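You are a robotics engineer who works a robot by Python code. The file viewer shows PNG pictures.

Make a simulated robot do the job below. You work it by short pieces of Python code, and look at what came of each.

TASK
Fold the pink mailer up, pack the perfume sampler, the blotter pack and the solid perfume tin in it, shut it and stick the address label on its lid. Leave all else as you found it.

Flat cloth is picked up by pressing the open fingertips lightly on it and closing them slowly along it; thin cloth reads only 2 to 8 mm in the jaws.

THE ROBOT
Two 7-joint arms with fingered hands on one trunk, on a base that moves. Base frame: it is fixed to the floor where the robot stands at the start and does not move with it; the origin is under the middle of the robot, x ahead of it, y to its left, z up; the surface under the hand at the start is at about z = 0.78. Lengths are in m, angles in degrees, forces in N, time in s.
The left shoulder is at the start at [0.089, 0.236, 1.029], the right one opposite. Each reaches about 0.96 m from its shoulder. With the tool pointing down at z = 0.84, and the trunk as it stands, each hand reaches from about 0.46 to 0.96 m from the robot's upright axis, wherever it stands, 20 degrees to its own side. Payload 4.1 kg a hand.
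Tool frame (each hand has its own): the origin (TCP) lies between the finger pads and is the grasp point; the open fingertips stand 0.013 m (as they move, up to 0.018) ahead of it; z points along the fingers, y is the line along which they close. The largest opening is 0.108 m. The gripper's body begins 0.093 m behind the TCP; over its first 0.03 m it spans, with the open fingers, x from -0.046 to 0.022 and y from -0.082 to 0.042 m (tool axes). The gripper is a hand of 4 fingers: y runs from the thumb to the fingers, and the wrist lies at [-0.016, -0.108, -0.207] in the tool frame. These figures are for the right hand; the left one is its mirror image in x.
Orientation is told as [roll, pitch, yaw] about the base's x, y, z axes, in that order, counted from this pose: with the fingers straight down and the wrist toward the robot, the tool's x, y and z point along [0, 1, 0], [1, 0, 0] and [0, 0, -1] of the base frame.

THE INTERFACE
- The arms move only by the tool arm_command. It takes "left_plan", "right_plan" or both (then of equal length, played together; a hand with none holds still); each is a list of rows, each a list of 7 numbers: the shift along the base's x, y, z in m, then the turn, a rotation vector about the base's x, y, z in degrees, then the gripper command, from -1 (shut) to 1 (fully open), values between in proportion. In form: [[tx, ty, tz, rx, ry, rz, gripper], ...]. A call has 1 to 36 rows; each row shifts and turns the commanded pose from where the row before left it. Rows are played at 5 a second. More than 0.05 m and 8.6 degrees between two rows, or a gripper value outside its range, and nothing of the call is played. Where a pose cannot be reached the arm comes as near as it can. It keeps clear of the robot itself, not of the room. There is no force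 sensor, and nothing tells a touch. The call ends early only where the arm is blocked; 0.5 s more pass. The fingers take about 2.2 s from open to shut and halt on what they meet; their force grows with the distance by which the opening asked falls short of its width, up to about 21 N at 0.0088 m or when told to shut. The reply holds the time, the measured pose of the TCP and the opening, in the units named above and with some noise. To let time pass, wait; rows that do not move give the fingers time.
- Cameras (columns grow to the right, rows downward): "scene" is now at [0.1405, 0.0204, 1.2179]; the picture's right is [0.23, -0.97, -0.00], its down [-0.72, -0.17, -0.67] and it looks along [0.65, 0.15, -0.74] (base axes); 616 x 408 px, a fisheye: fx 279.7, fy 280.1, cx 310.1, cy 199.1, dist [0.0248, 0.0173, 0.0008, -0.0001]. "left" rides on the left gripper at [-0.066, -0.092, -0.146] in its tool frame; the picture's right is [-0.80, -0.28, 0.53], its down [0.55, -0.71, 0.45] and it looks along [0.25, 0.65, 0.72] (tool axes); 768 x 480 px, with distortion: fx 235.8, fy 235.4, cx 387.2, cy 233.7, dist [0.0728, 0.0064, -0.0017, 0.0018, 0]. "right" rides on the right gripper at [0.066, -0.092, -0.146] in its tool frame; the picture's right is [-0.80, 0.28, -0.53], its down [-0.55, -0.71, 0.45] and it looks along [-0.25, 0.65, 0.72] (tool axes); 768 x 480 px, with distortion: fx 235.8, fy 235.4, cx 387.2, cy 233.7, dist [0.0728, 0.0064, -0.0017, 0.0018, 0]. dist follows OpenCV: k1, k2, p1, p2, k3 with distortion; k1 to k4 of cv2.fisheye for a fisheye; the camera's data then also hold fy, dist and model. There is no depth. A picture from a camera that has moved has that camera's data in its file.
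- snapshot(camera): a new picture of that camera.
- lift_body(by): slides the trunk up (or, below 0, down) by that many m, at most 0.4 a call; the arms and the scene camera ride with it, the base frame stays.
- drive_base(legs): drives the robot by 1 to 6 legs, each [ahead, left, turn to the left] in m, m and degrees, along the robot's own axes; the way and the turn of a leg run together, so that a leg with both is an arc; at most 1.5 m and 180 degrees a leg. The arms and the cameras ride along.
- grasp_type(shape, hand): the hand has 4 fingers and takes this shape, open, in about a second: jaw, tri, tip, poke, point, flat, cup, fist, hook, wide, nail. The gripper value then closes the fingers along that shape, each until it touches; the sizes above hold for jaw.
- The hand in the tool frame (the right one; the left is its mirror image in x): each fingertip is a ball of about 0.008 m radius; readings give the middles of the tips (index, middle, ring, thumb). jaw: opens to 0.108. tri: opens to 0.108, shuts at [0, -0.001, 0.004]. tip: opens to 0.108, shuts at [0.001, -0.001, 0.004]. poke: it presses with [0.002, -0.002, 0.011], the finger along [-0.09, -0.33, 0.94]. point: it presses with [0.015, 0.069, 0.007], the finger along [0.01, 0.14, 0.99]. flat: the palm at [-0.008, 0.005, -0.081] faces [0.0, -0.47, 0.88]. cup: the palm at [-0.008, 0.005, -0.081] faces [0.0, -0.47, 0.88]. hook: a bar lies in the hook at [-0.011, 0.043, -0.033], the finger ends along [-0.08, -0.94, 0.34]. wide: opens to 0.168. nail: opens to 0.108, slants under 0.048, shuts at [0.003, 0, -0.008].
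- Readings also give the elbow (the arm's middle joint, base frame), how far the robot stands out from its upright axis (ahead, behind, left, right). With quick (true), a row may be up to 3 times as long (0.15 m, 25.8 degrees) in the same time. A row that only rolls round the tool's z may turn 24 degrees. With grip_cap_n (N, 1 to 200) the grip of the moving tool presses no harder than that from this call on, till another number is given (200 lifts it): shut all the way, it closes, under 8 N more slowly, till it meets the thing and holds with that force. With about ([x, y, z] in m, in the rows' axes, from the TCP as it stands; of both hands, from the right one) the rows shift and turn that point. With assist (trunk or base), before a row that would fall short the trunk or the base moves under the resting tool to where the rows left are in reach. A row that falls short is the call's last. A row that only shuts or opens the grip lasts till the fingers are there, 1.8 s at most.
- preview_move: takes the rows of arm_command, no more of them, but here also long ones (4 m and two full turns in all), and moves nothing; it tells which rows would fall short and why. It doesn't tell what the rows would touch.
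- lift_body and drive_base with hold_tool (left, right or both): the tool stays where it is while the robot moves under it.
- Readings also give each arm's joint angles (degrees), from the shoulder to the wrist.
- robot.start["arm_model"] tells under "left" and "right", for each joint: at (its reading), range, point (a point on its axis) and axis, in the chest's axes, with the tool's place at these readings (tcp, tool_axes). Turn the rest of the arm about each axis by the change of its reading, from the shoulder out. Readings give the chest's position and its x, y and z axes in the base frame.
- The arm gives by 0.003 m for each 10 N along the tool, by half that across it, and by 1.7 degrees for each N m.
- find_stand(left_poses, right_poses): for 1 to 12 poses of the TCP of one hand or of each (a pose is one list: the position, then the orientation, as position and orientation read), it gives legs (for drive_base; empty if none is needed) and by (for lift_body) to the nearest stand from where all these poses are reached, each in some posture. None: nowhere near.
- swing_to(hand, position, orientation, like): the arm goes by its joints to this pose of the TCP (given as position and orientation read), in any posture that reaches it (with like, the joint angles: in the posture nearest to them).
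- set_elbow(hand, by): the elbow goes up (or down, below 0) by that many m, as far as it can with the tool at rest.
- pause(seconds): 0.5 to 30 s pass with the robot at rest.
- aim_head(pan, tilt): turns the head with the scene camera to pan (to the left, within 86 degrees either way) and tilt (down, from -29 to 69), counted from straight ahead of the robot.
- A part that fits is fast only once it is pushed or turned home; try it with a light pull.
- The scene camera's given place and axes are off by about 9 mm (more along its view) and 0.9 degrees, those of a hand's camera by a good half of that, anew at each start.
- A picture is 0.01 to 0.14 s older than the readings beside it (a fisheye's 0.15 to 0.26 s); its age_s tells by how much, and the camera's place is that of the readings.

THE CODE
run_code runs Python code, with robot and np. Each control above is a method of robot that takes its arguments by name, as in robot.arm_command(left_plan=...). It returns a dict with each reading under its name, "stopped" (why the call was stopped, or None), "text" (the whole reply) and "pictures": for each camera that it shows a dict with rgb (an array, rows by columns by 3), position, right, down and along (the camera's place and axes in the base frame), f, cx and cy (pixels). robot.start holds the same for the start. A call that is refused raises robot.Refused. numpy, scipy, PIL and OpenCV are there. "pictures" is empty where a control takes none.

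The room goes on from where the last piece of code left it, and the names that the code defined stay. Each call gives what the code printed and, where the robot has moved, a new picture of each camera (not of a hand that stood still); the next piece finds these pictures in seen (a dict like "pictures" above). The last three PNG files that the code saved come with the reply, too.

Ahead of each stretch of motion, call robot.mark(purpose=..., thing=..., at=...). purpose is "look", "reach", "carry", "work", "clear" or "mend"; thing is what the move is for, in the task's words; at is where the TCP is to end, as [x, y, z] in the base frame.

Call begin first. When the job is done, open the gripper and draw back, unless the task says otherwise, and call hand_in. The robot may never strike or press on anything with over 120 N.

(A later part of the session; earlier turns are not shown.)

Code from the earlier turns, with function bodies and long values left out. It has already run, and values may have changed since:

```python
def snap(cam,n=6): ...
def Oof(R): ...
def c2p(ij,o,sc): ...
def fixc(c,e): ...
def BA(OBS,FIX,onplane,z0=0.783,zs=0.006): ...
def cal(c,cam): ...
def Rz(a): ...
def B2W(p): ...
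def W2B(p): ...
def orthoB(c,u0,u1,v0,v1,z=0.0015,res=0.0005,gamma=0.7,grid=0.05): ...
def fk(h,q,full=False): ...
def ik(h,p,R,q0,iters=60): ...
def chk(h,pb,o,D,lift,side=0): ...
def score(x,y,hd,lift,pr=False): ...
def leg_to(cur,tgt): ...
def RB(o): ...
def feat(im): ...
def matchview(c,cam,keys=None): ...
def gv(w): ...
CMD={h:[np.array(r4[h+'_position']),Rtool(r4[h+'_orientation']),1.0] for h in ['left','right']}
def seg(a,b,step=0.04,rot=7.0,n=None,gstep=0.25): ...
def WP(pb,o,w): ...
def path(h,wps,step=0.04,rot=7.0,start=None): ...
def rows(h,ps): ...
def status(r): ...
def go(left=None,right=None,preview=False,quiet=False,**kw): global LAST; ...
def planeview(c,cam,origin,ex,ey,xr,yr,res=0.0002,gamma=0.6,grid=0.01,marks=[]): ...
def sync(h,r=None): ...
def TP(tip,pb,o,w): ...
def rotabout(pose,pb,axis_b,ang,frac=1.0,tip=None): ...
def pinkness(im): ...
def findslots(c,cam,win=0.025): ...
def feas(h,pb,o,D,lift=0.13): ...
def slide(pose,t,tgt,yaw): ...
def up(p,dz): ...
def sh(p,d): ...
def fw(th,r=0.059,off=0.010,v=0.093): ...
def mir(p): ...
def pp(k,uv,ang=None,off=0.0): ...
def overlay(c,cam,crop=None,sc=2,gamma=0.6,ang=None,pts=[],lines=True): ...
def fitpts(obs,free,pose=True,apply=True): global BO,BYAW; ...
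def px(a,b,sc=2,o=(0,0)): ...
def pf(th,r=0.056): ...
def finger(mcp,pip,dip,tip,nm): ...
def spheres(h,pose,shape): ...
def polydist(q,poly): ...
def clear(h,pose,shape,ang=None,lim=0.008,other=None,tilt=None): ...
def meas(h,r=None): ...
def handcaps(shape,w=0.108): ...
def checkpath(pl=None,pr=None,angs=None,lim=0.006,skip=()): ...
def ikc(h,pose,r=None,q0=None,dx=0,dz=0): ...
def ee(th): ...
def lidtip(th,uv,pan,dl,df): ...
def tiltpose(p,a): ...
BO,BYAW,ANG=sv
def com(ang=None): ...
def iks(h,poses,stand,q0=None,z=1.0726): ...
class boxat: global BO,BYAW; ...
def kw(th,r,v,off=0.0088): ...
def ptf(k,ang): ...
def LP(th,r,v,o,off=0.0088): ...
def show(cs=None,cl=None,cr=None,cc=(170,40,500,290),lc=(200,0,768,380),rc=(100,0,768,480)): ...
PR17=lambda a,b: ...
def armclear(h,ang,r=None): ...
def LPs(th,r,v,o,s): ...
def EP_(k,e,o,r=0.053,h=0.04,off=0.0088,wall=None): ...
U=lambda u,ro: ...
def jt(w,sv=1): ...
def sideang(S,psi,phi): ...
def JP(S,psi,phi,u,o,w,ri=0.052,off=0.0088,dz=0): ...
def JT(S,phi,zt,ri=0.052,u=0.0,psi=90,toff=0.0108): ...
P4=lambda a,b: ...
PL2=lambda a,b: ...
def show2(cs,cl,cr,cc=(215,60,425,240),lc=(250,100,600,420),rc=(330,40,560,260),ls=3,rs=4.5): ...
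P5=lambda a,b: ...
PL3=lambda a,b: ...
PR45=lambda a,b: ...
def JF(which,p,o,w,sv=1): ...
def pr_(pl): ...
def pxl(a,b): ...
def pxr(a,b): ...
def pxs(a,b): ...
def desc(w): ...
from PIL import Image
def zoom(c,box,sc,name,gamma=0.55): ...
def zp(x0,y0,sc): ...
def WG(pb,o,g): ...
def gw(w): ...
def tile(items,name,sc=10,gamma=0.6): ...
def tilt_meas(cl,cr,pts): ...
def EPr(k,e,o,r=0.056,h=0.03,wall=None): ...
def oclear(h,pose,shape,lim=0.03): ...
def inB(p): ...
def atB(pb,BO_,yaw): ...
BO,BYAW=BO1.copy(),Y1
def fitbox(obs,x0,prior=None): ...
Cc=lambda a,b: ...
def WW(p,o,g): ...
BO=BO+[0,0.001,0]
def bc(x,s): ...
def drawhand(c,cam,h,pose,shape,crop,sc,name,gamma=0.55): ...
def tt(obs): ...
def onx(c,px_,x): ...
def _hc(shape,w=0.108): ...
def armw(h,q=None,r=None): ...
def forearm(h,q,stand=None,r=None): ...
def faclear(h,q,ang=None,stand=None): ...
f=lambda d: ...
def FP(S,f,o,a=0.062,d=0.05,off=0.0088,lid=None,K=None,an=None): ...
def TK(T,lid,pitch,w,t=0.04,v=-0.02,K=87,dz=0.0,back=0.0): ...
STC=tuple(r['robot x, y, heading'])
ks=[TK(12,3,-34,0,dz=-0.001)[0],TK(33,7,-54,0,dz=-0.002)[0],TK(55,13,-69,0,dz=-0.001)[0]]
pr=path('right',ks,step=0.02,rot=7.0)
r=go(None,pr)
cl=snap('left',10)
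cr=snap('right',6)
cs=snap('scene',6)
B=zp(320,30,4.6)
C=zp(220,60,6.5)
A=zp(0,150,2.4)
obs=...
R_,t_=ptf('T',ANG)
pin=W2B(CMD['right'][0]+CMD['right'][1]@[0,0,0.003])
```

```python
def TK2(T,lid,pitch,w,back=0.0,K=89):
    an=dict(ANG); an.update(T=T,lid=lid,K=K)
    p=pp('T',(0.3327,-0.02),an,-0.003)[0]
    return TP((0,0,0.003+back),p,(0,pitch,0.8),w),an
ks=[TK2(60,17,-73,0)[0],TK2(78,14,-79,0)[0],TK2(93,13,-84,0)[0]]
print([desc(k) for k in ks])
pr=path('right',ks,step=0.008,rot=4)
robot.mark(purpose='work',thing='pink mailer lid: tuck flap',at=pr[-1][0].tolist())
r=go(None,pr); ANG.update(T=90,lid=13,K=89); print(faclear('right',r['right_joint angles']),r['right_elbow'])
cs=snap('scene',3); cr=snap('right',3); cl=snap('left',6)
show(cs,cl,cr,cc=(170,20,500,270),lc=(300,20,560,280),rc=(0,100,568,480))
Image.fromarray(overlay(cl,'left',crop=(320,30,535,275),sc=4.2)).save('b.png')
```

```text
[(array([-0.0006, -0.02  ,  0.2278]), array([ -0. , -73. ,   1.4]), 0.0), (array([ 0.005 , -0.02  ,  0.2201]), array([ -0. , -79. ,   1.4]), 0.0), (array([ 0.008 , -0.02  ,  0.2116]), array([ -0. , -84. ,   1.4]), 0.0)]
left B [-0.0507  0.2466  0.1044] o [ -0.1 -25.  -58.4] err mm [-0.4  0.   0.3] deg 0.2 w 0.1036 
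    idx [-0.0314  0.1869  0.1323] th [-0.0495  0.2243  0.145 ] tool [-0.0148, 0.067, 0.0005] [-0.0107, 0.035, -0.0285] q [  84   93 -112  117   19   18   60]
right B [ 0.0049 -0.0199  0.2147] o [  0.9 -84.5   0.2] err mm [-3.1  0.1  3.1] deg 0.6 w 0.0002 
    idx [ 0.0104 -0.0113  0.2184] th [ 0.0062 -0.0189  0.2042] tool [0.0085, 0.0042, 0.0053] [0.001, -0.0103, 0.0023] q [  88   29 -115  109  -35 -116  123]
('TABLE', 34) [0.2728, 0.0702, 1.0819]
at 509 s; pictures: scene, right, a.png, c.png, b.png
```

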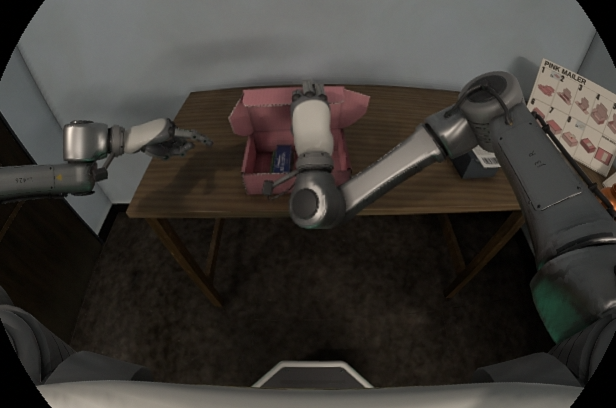

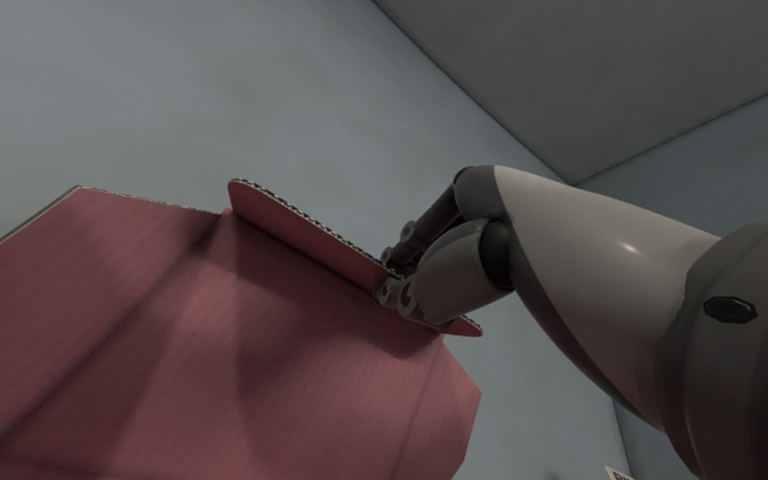

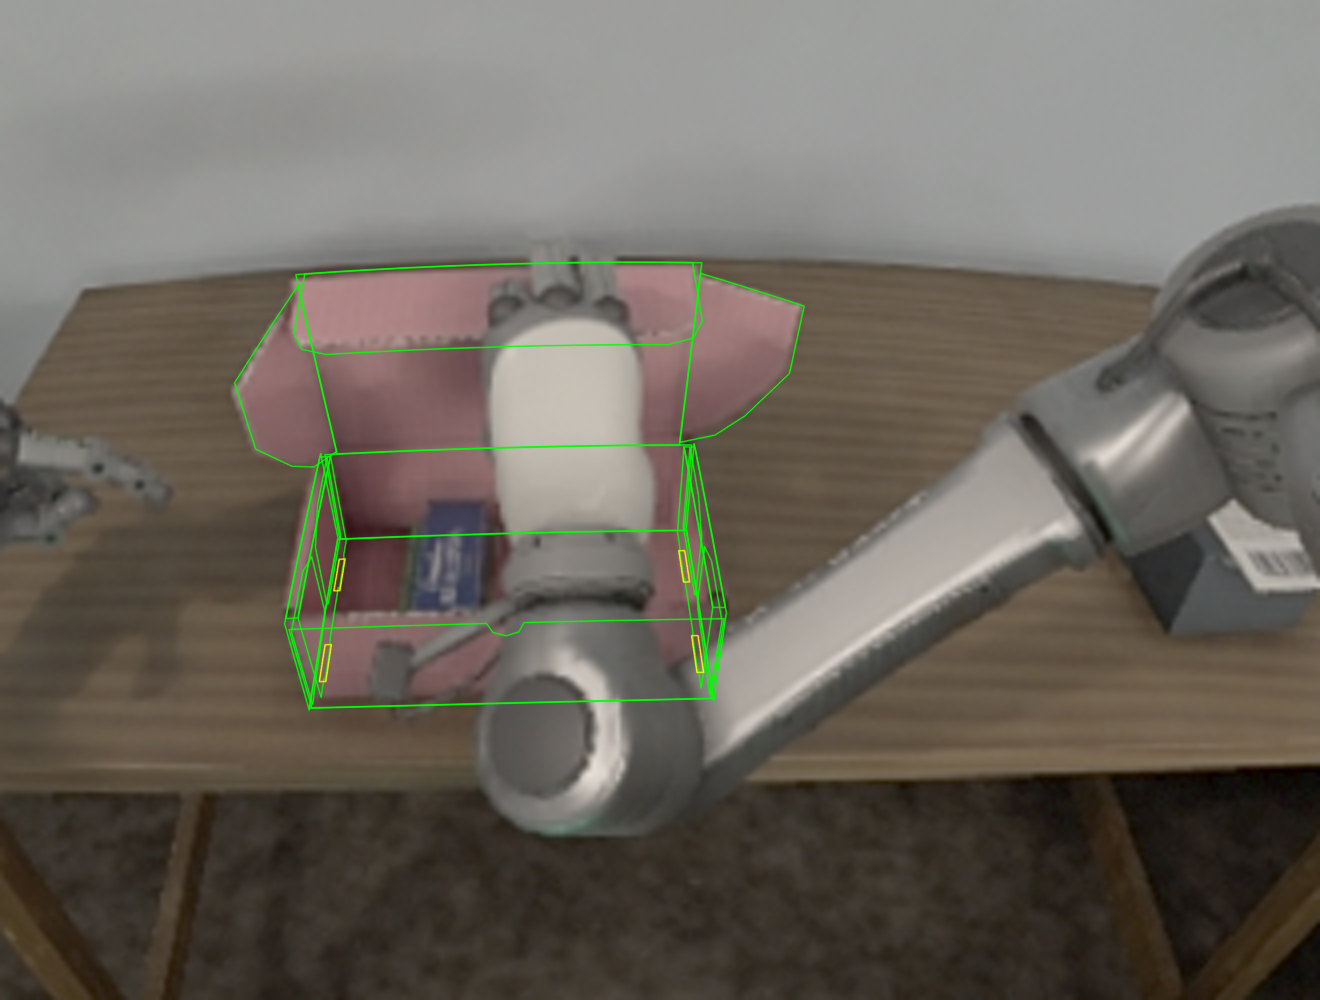

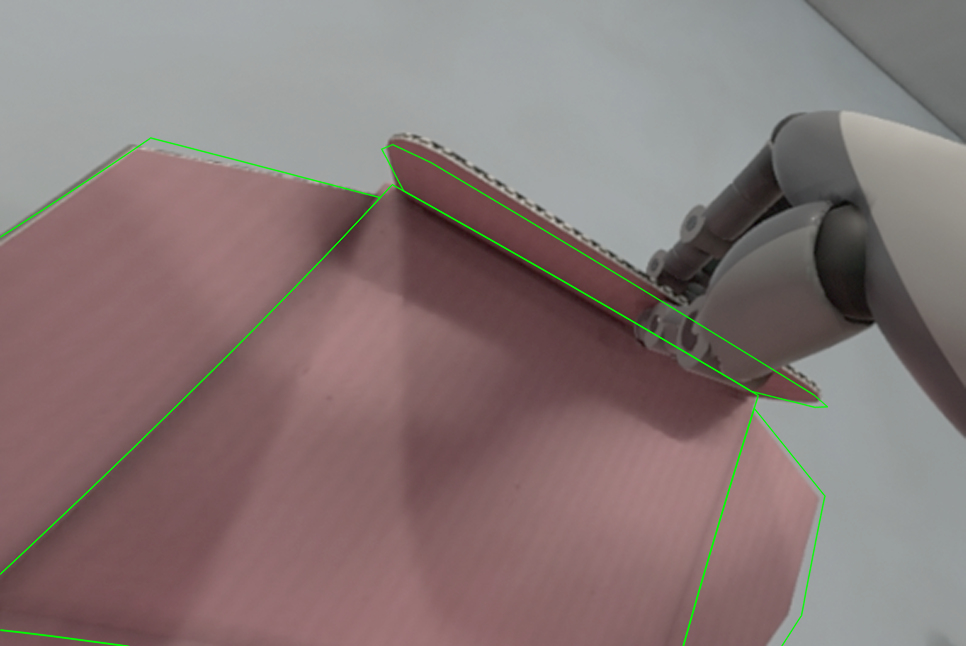

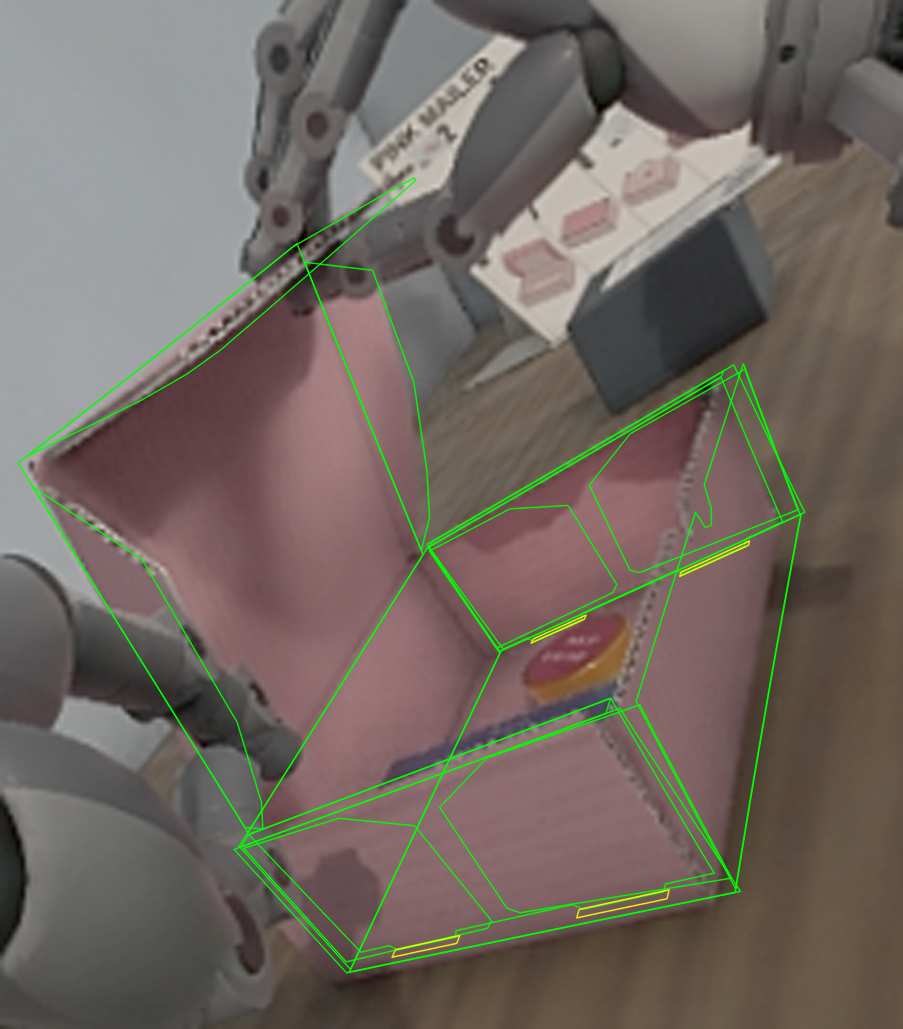

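```python
import inspect
cs=snap('scene');cl=snap('left');cr=snap('right')
show(cs,cl,cr)
```

```text
at 509 s; pictures: a.png, b.png, c.png
```

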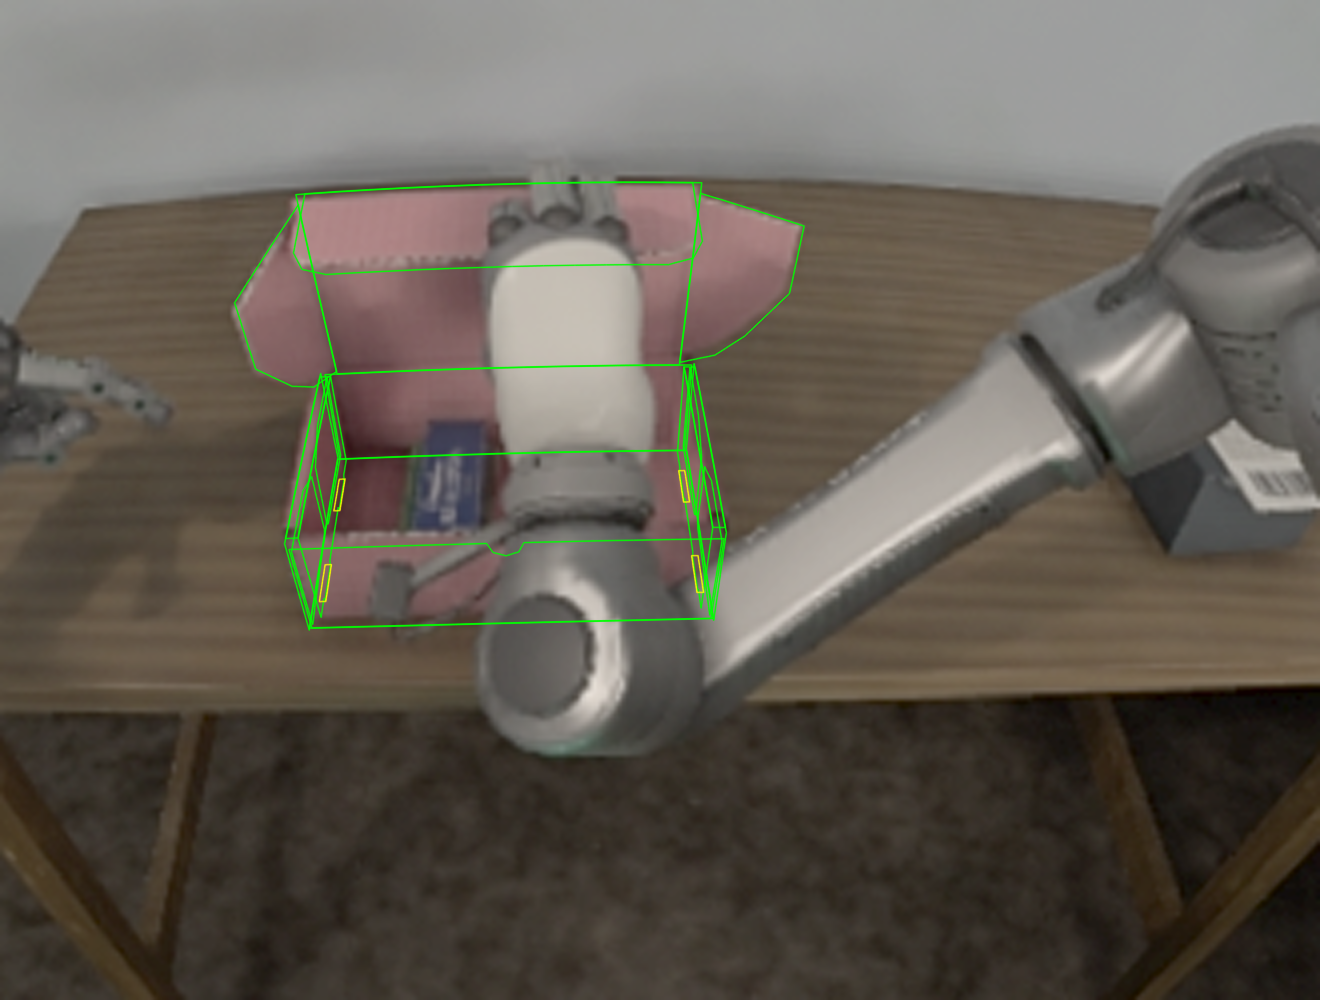

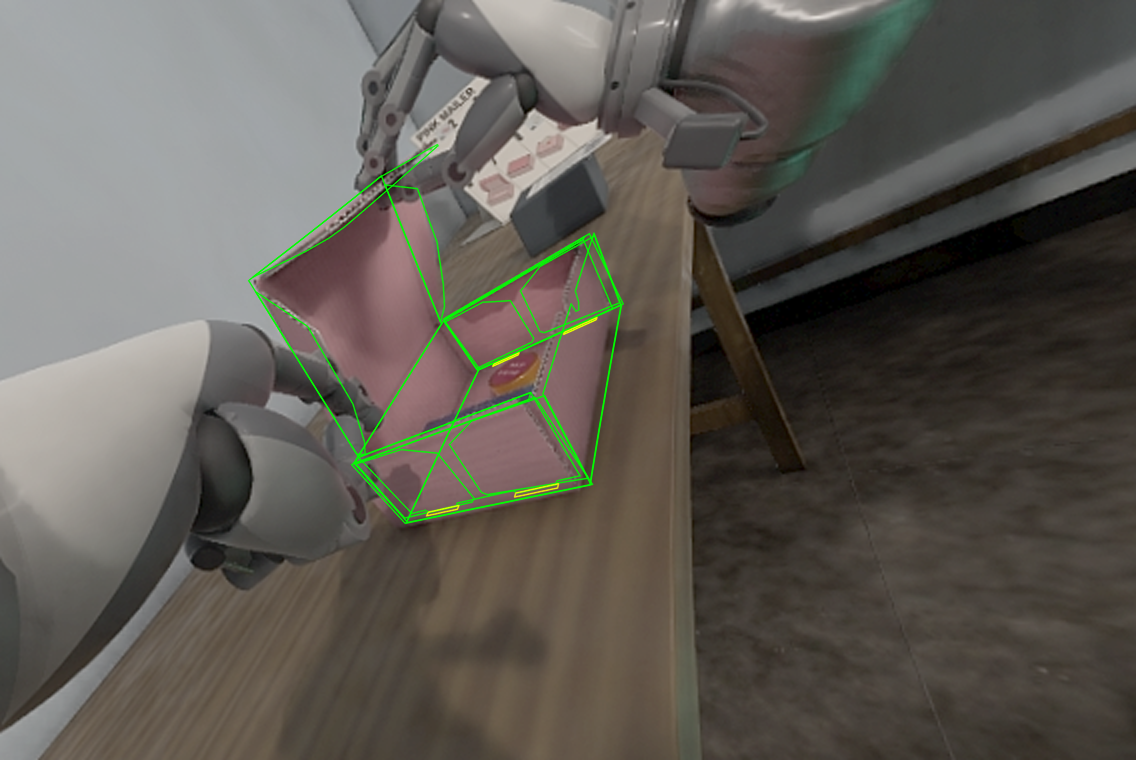

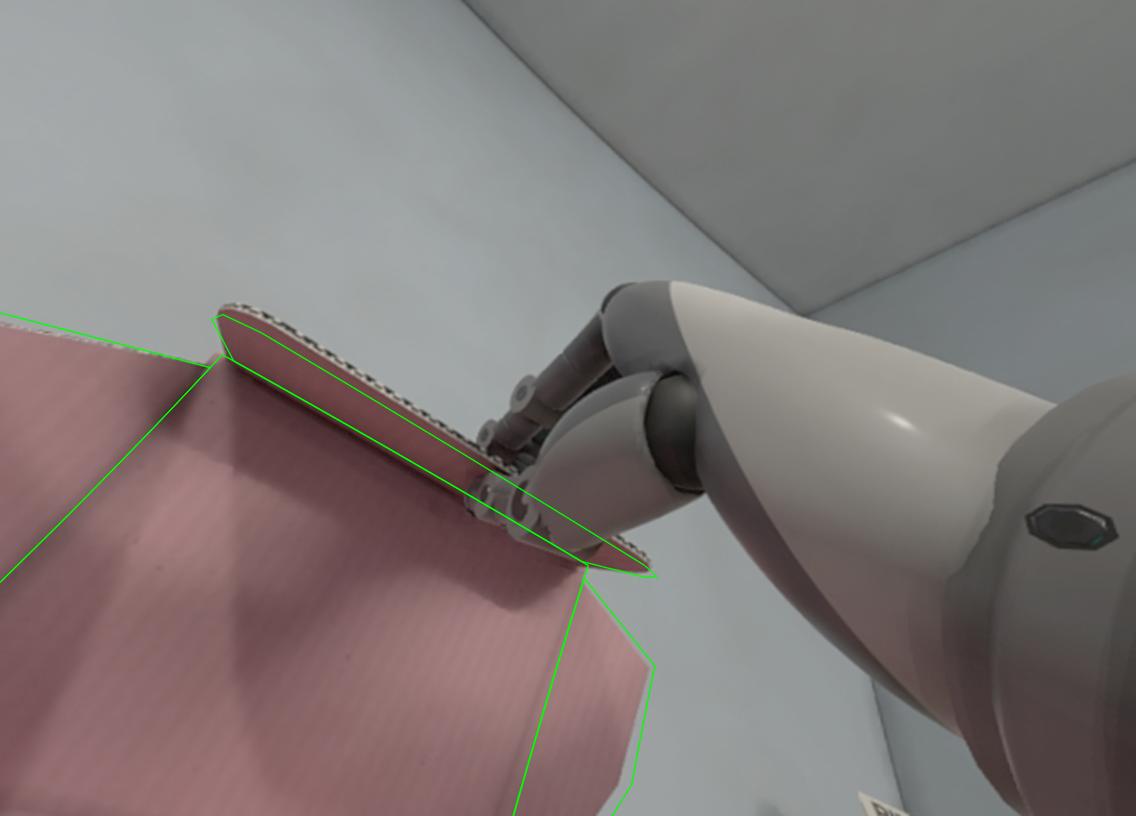

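```python
zoom(cl,(360,100,530,280),6,'a.png',0.7)
zoom(cs,(220,70,380,210),8,'b.png',0.7)
```

```text
at 509 s; pictures: a.png, b.png
```

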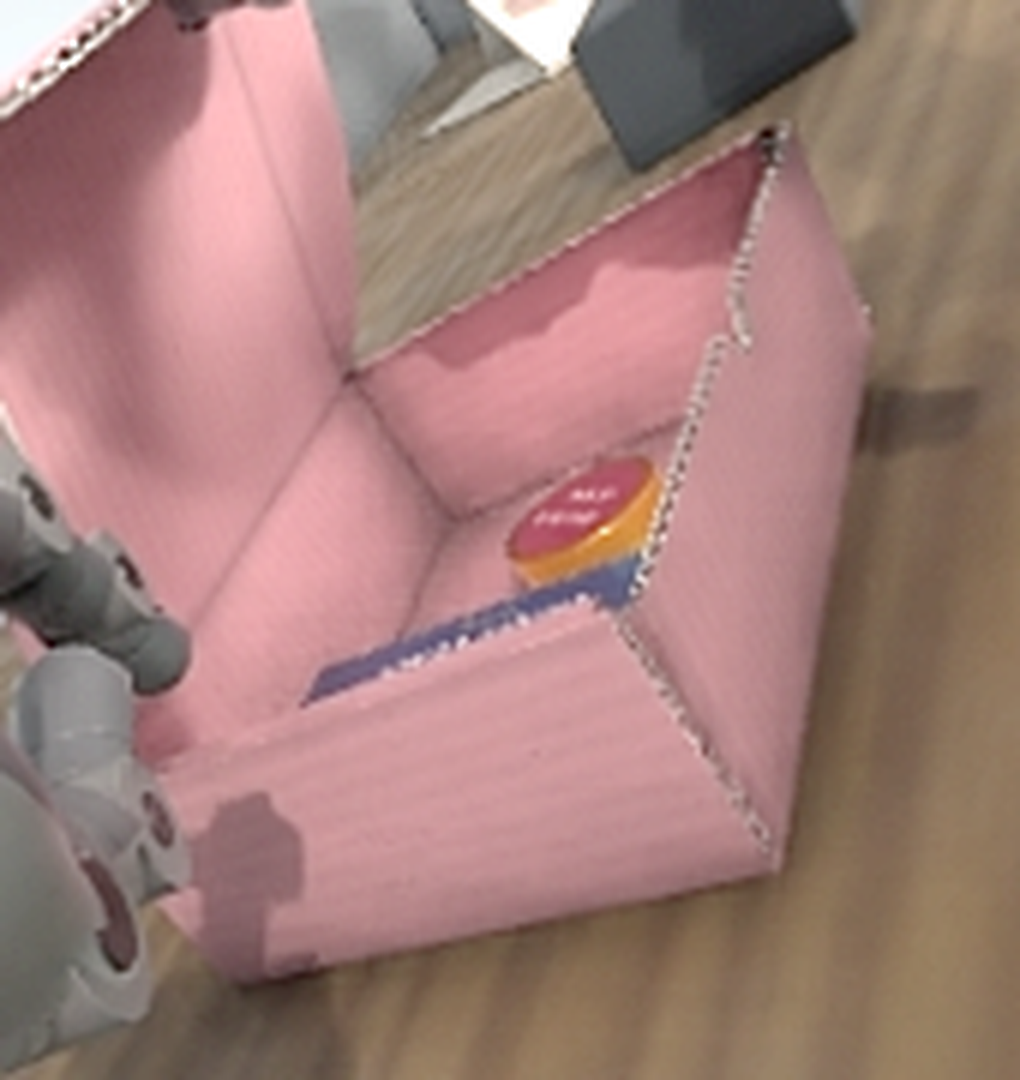

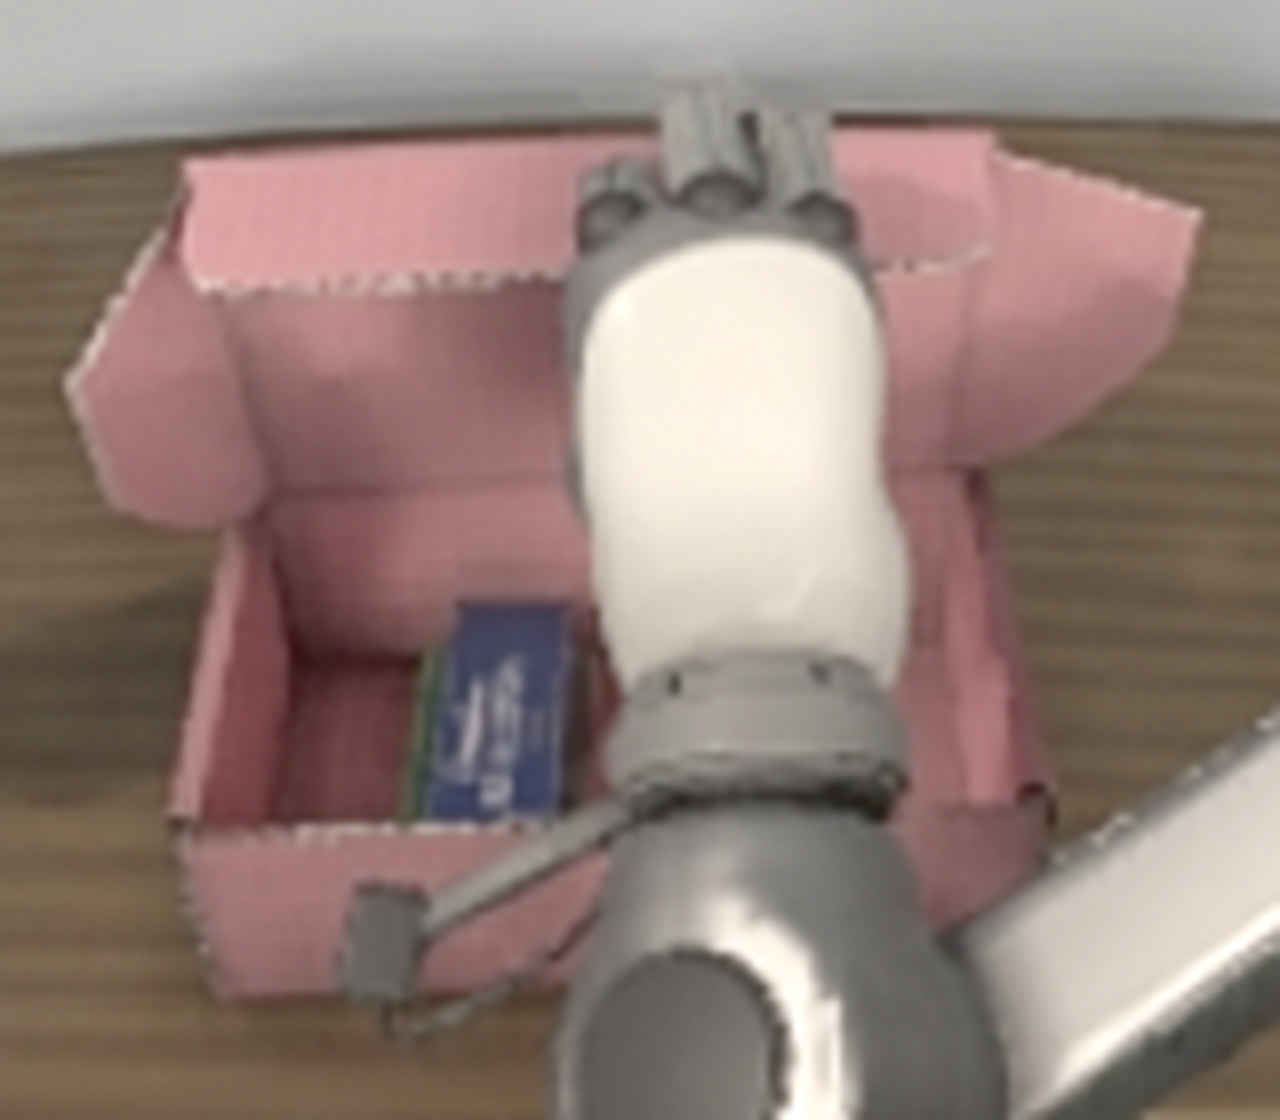

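```python
a=zp(360,100,6); b=zp(220,70,8)
obs=[(cl,'left','base',(-0.0775,0.1205),a(778,868)),(cl,'left','base',(0.0775,0.1205),a(240,985)),(cl,'left','base',(-0.0775,-0.1205),a(868,322)),(cl,'left','base',(0.0755,-0.1114),a(455,520)),(cl,'left','K',(0.1475,-0.111),a(350,378)),
(cl,'left','F',(-0.1475,0.01),a(722,340)),
(cs,'scene','base',(-0.0775,0.1195),b(218,997)),(cs,'scene','K',(0.1475,0.111),b(265,497)),(cs,'scene','K',(0.1475,-0.111),b(955,466)),(cs,'scene','T',(0.2965,0.105),b(186,163)),(cs,'scene','T',(0.2965,-0.105),b(992,132)),(cs,'scene','fR',(0.267,-0.1715),b(1203,213)),(cs,'scene','fL',(0.267,0.1715),b(68,385))]
fitpts(obs,['rock','lid','fL','fR','F'],apply=False)
fitpts(obs,['lid','fL','fR','F'],apply=False)
```

```text
shift mm [7.9 1.3] turn 0.3 {'rock': np.float64(-0.2), 'lid': np.float64(17.0), 'fL': np.float64(57.9), 'fR': np.float64(-1.3), 'F': np.float64(86.6)} res [ 0.3  0.1 -1.  -0.9  1.7  0.9 -0.4  1.7 -0.7  0.8 -0.6 -1.3  0.1  0.6  0.5 -0.2 -0.1  1.1  2.2 -0.1 -1.5  0.7 -0.3  0.1  0.  -0. ]
shift mm [7.6 1.5] turn 0.3 {'lid': np.float64(17.2), 'fL': np.float64(58.1), 'fR': np.float64(-1.3), 'F': np.float64(86.4)} res [ 0.1 -0.1 -1.  -0.8  1.7  0.6 -0.4  1.7 -0.7  0.8 -0.7 -1.6 -0.   0.4  0.4 -0.2 -0.2  1.1  2.1 -0.1 -1.6  0.7 -0.3  0.1  0.  -0. ]
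at 509 s; pictures: none, as the robot has not moved
```

```python
fitpts(obs,['lid','fL','fR','F'])
ANG['fR']=0.0
print(BO,BYAW)
for T in [78,82,86]:
    p,an=TK2(T,17.2,-84,0); print(T,W2B(p[0]),W2B(CMD['right'][0]),Oof(Rz(-BYAW)@CMD['right'][1]))
ANG['T']=82
keys=[(72,15,-78),(62,13,-72),(52,11,-66)]
pr=[];angs=[]
for k in keys:
    p,an=TK2(*k,0); p[2]=-1; pr.append(p); angs.append(an)
for (p,an),q in zip(zip(pr,angs),iks('right',pr,STC)):
    print(W2B(p[0]),q,faclear('right',q[0],an,STC),clear('right',p,'jaw',an))
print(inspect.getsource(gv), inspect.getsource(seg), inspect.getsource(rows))
```

```text
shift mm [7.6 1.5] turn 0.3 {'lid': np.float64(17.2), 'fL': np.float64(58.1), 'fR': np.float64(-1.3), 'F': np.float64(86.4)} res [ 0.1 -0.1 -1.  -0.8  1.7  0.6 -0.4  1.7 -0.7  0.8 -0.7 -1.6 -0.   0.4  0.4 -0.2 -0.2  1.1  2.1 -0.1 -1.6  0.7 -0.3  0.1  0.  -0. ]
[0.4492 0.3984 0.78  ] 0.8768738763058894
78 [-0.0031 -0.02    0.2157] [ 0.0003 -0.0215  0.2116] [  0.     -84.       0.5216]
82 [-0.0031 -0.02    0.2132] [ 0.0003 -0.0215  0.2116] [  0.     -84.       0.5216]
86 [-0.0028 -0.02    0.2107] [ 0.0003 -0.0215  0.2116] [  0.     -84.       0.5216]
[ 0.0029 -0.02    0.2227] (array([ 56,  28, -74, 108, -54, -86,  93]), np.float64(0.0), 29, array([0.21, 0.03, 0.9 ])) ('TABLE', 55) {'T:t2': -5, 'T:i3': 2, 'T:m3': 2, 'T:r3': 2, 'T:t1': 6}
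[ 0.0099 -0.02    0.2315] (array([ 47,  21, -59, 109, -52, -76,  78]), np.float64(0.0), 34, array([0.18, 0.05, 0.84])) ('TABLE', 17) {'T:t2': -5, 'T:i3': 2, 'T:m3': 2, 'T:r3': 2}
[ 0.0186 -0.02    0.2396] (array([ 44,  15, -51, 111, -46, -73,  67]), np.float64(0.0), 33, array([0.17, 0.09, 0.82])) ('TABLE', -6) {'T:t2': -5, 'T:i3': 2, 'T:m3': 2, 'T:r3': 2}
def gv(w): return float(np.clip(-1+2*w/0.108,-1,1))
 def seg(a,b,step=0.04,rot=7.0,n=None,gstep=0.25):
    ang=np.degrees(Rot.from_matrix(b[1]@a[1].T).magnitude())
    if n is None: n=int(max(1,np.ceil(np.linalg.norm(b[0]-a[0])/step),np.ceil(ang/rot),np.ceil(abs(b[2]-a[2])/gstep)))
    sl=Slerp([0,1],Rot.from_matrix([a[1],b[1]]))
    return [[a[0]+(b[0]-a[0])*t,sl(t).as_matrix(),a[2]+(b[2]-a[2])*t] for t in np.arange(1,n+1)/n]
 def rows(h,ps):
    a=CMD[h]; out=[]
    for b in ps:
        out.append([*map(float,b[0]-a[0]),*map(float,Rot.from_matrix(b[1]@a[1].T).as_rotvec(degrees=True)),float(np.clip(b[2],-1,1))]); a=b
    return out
at 509 s; pictures: none, as the robot has not moved
```

```python
pr=[]
for k in [(76,16,-80),(68,14.5,-75),(60,13,-70),(53,12,-66)]:
    p,an=TK2(*k,0); p[0]=p[0]+Rz(BYAW)@[0.002,-0.0015,0]; p[2]=-1; pr.append(p)
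for w,back in [(0.02,0.0),(0.04,0.008),(0.055,0.025),(0.065,0.05),(0.07,0.075)]:
    p,an=TK2(53,12,-64,w,back); p[0]=p[0]+Rz(BYAW)@[0.002,-0.0015,0]; pr.append(p)
an=dict(ANG); an.update(T=45,lid=10)
for p,q in zip(pr,iks('right',pr,STC)): print(W2B(p[0]),q,faclear('right',q[0],an,STC),clear('right',p,'jaw',an,other=('left',CMD['left'],'point')))
go(right=pr,preview=True);
```

```text
[ 0.002  -0.0215  0.2188] (array([ 55,  28, -74, 106, -58, -85,  94]), np.float64(0.0), 30, array([0.2 , 0.02, 0.89])) ('TABLE', 42) {'T:m2': 1, 'T:m3': 3, 'T:r2': 7, 'T:r3': 8}
[ 0.0067 -0.0215  0.226 ] (array([ 45,  22, -60, 108, -57, -74,  81]), np.float64(0.0), 35, array([0.17, 0.05, 0.83])) ('TABLE', 8) {'T:m2': -9, 'T:m3': -7, 'T:r2': -4, 'T:r3': -3, 'T:i2': 0, 'T:i3': 2}
[ 0.0124 -0.0215  0.2328] (array([ 42,  16, -52, 110, -52, -70,  71]), np.float64(0.0), 34, array([0.16, 0.08, 0.81])) ('TABLE', -14) {'T:i2': -9, 'T:i3': -8, 'T:r3': -8, 'T:m3': -7, 'T:r2': -5, 'T:m2': -1}
[ 0.0173 -0.0215  0.238 ] (array([ 41,  13, -48, 111, -48, -70,  63]), np.float64(0.0), 33, array([0.15, 0.1 , 0.81])) ('TABLE', -22) {'T:r3': -8, 'T:i3': -7, 'T:m3': -7, 'T:i2': -2, 'T:r2': 3, 'T:t2': 4, 'T:m2': 7}
[ 0.0174 -0.0215  0.2381] (array([ 41,  11, -47, 111, -46, -71,  60]), np.float64(0.0), 32, array([0.15, 0.11, 0.8 ])) ('TABLE', -24) {'T:r3': 2, 'T:i3': 3, 'T:m3': 3, 'T:i2': 8}
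[ 0.0102 -0.0216  0.2416] (array([ 40,  10, -46, 112, -46, -71,  58]), np.float64(0.0), 31, array([0.15, 0.11, 0.8 ])) ('TABLE', -29) {}
[-0.0051 -0.0219  0.2491] (array([ 40,   9, -46, 115, -46, -73,  55]), np.float64(0.0), 28, array([0.14, 0.12, 0.79])) ('TABLE', -30) {}
[-0.0275 -0.0222  0.2601] (array([ 39,   7, -46, 119, -47, -75,  51]), np.float64(0.0), 25, array([0.14, 0.13, 0.79])) ('TABLE', -36) {}
[-0.05   -0.0225  0.271 ] (array([ 38,   5, -46, 122, -47, -78,  47]), np.float64(0.0), 21, array([0.13, 0.15, 0.78])) ('TABLE', -42) {}
9 rows; every row is in reach
right fingertips at the last pose, as now bent (base frame): [[0.404, 0.383, 1.053], [0.403, 0.365, 1.053], [0.401, 0.348, 1.055], [0.396, 0.376, 1.041]]
at 509 s; pictures: scene
```

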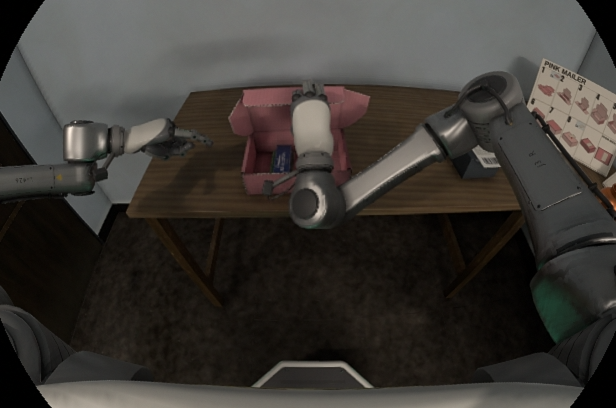

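```python
robot.mark(purpose='clear',thing='tuck flap of the pink mailer',at=[float(x) for x in pr[-1][0]])
r=go(right=pr); print(r['right_elbow'])
ANG.update(T=45,lid=10)
cs=snap('scene');cl=snap('left');cr=snap('right')
show(cs,cl,cr)
```

```text
left B [-0.0568  0.2451  0.1044] o [  0.1 -24.9 -58.8] err mm [-0.  -0.3  0.3] deg 0.2 w 0.1036 
    idx [-0.0378  0.1853  0.1321] th [-0.0557  0.2227  0.145 ] tool [-0.0148, 0.067, 0.0005] [-0.0107, 0.035, -0.0285] q [  85   93 -113  117   19   18   61]
right B [-0.0507 -0.0227  0.2714] o [  0.1 -64.3   0.7] err mm [-0.6 -0.2  0.4] deg 0.3 w 0.0718 
    idx [-0.0285 -0.0142  0.3069] th [-0.0676 -0.0276  0.2314] tool [0.0082, 0.0416, 0.0047] [-0.0047, -0.0434, 0.002] q [  89   36  -96  131  -16 -113  107]
[0.2608, 0.0356, 1.1032]
at 512 s; pictures: scene, right, a.png, b.png, c.png
```

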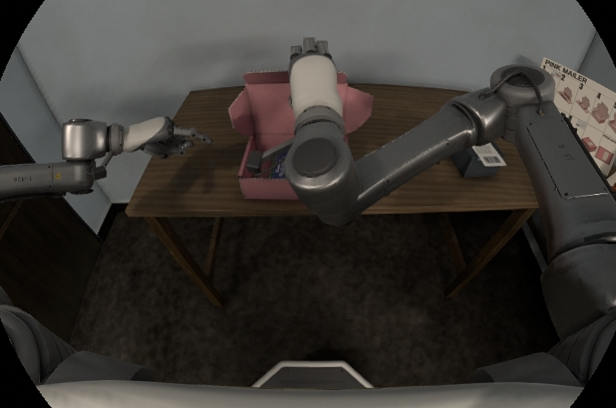

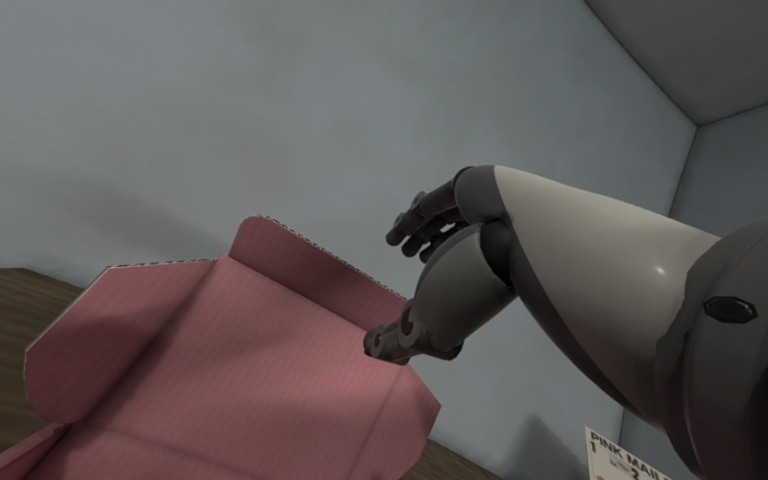

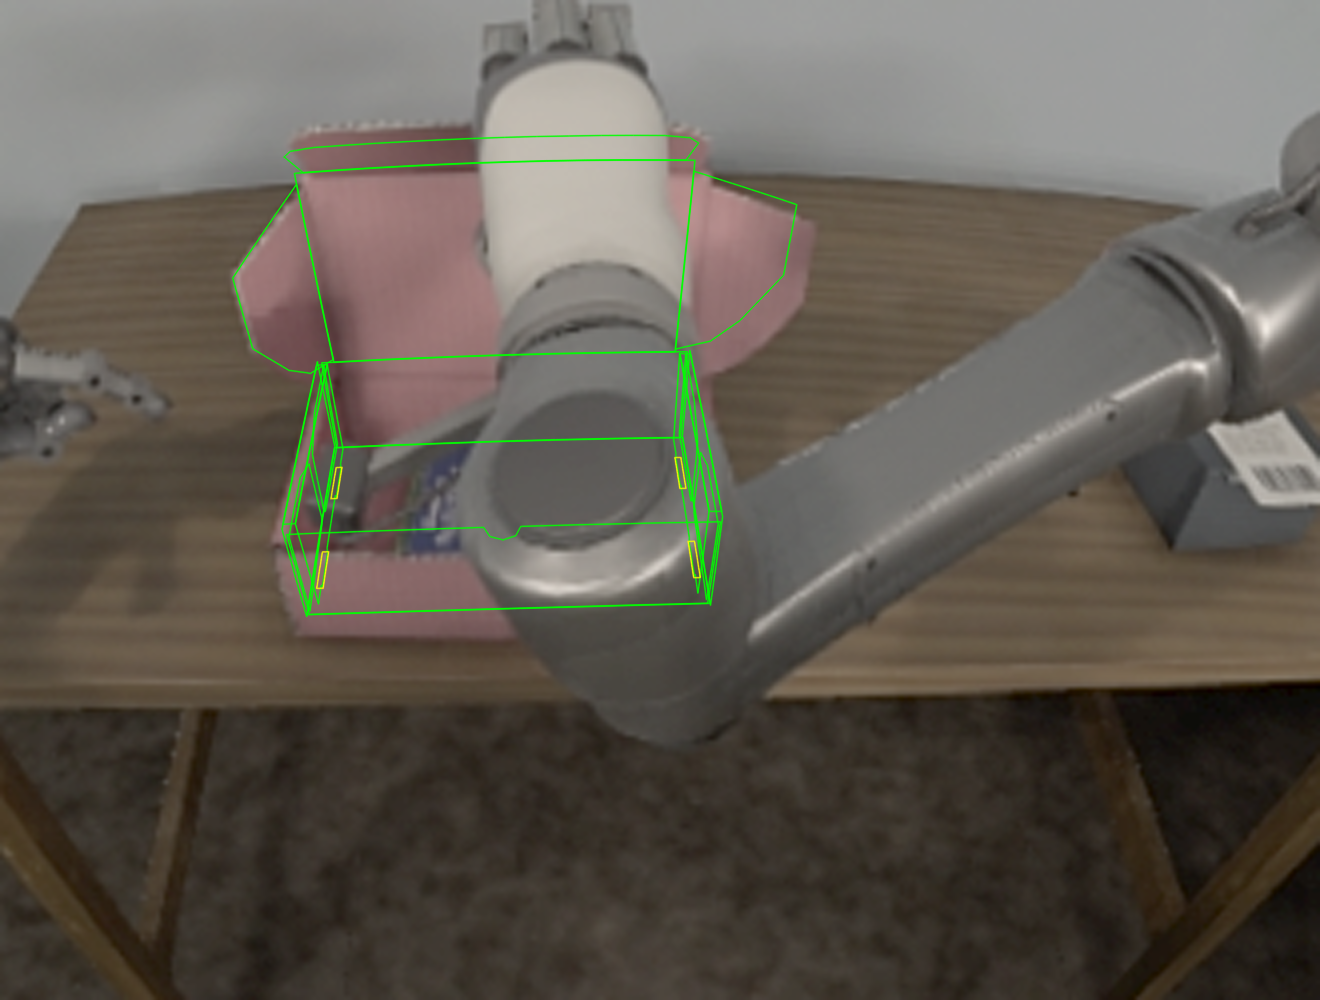

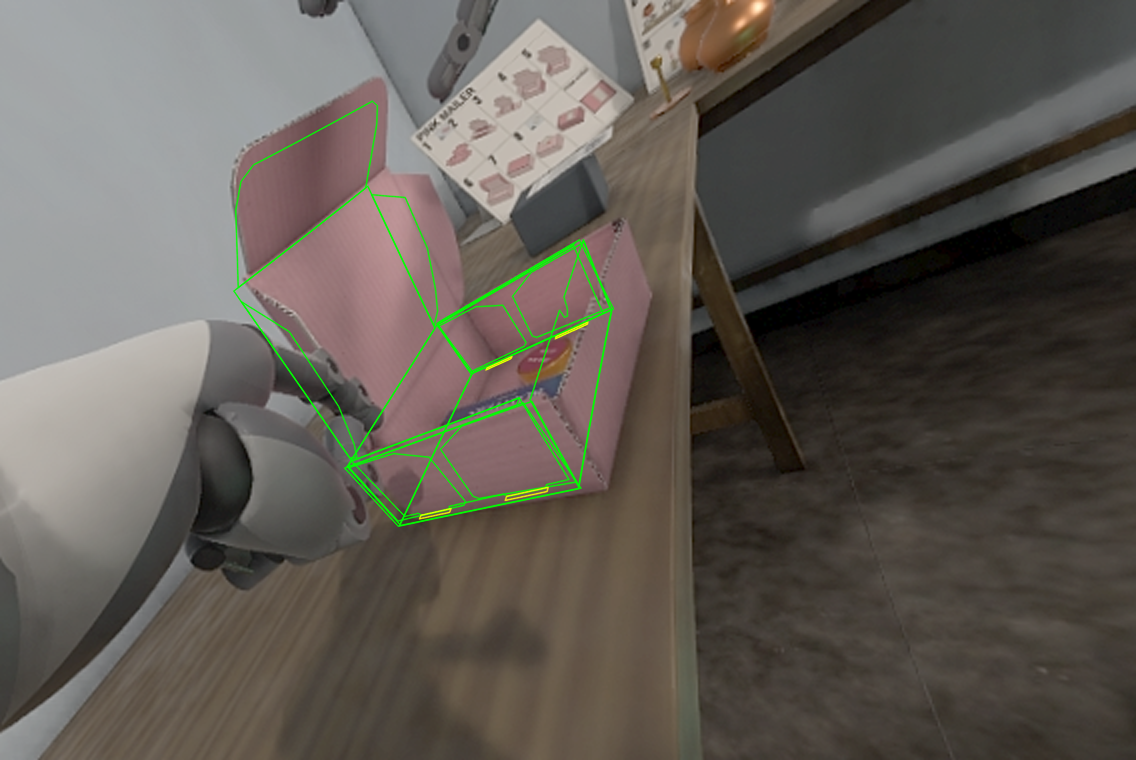

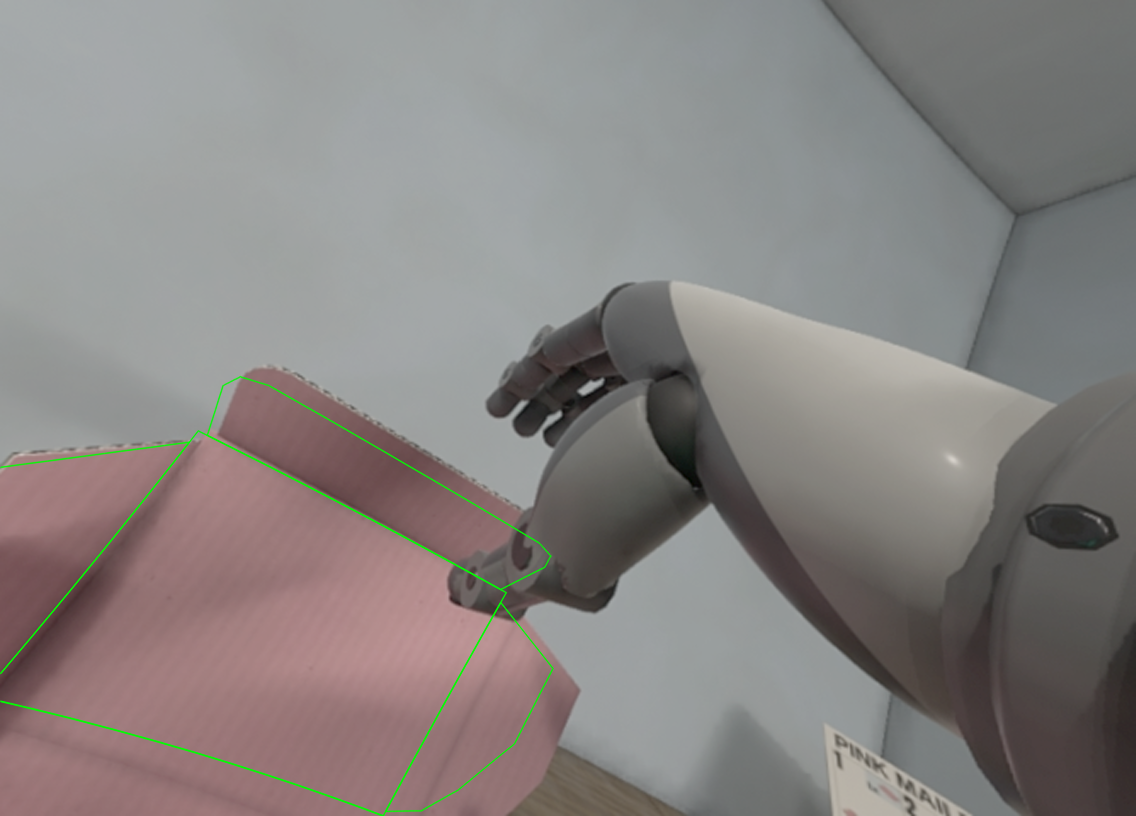

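```python
zoom(cl,(300,30,540,280),4.4,'a.png',0.7)
zoom(cs,(220,60,380,210),7,'b.png',0.7)
zoom(cr,(0,190,460,480),2.8,'c.png',0.7)
```

```text
at 512 s; pictures: a.png, b.png, c.png
```

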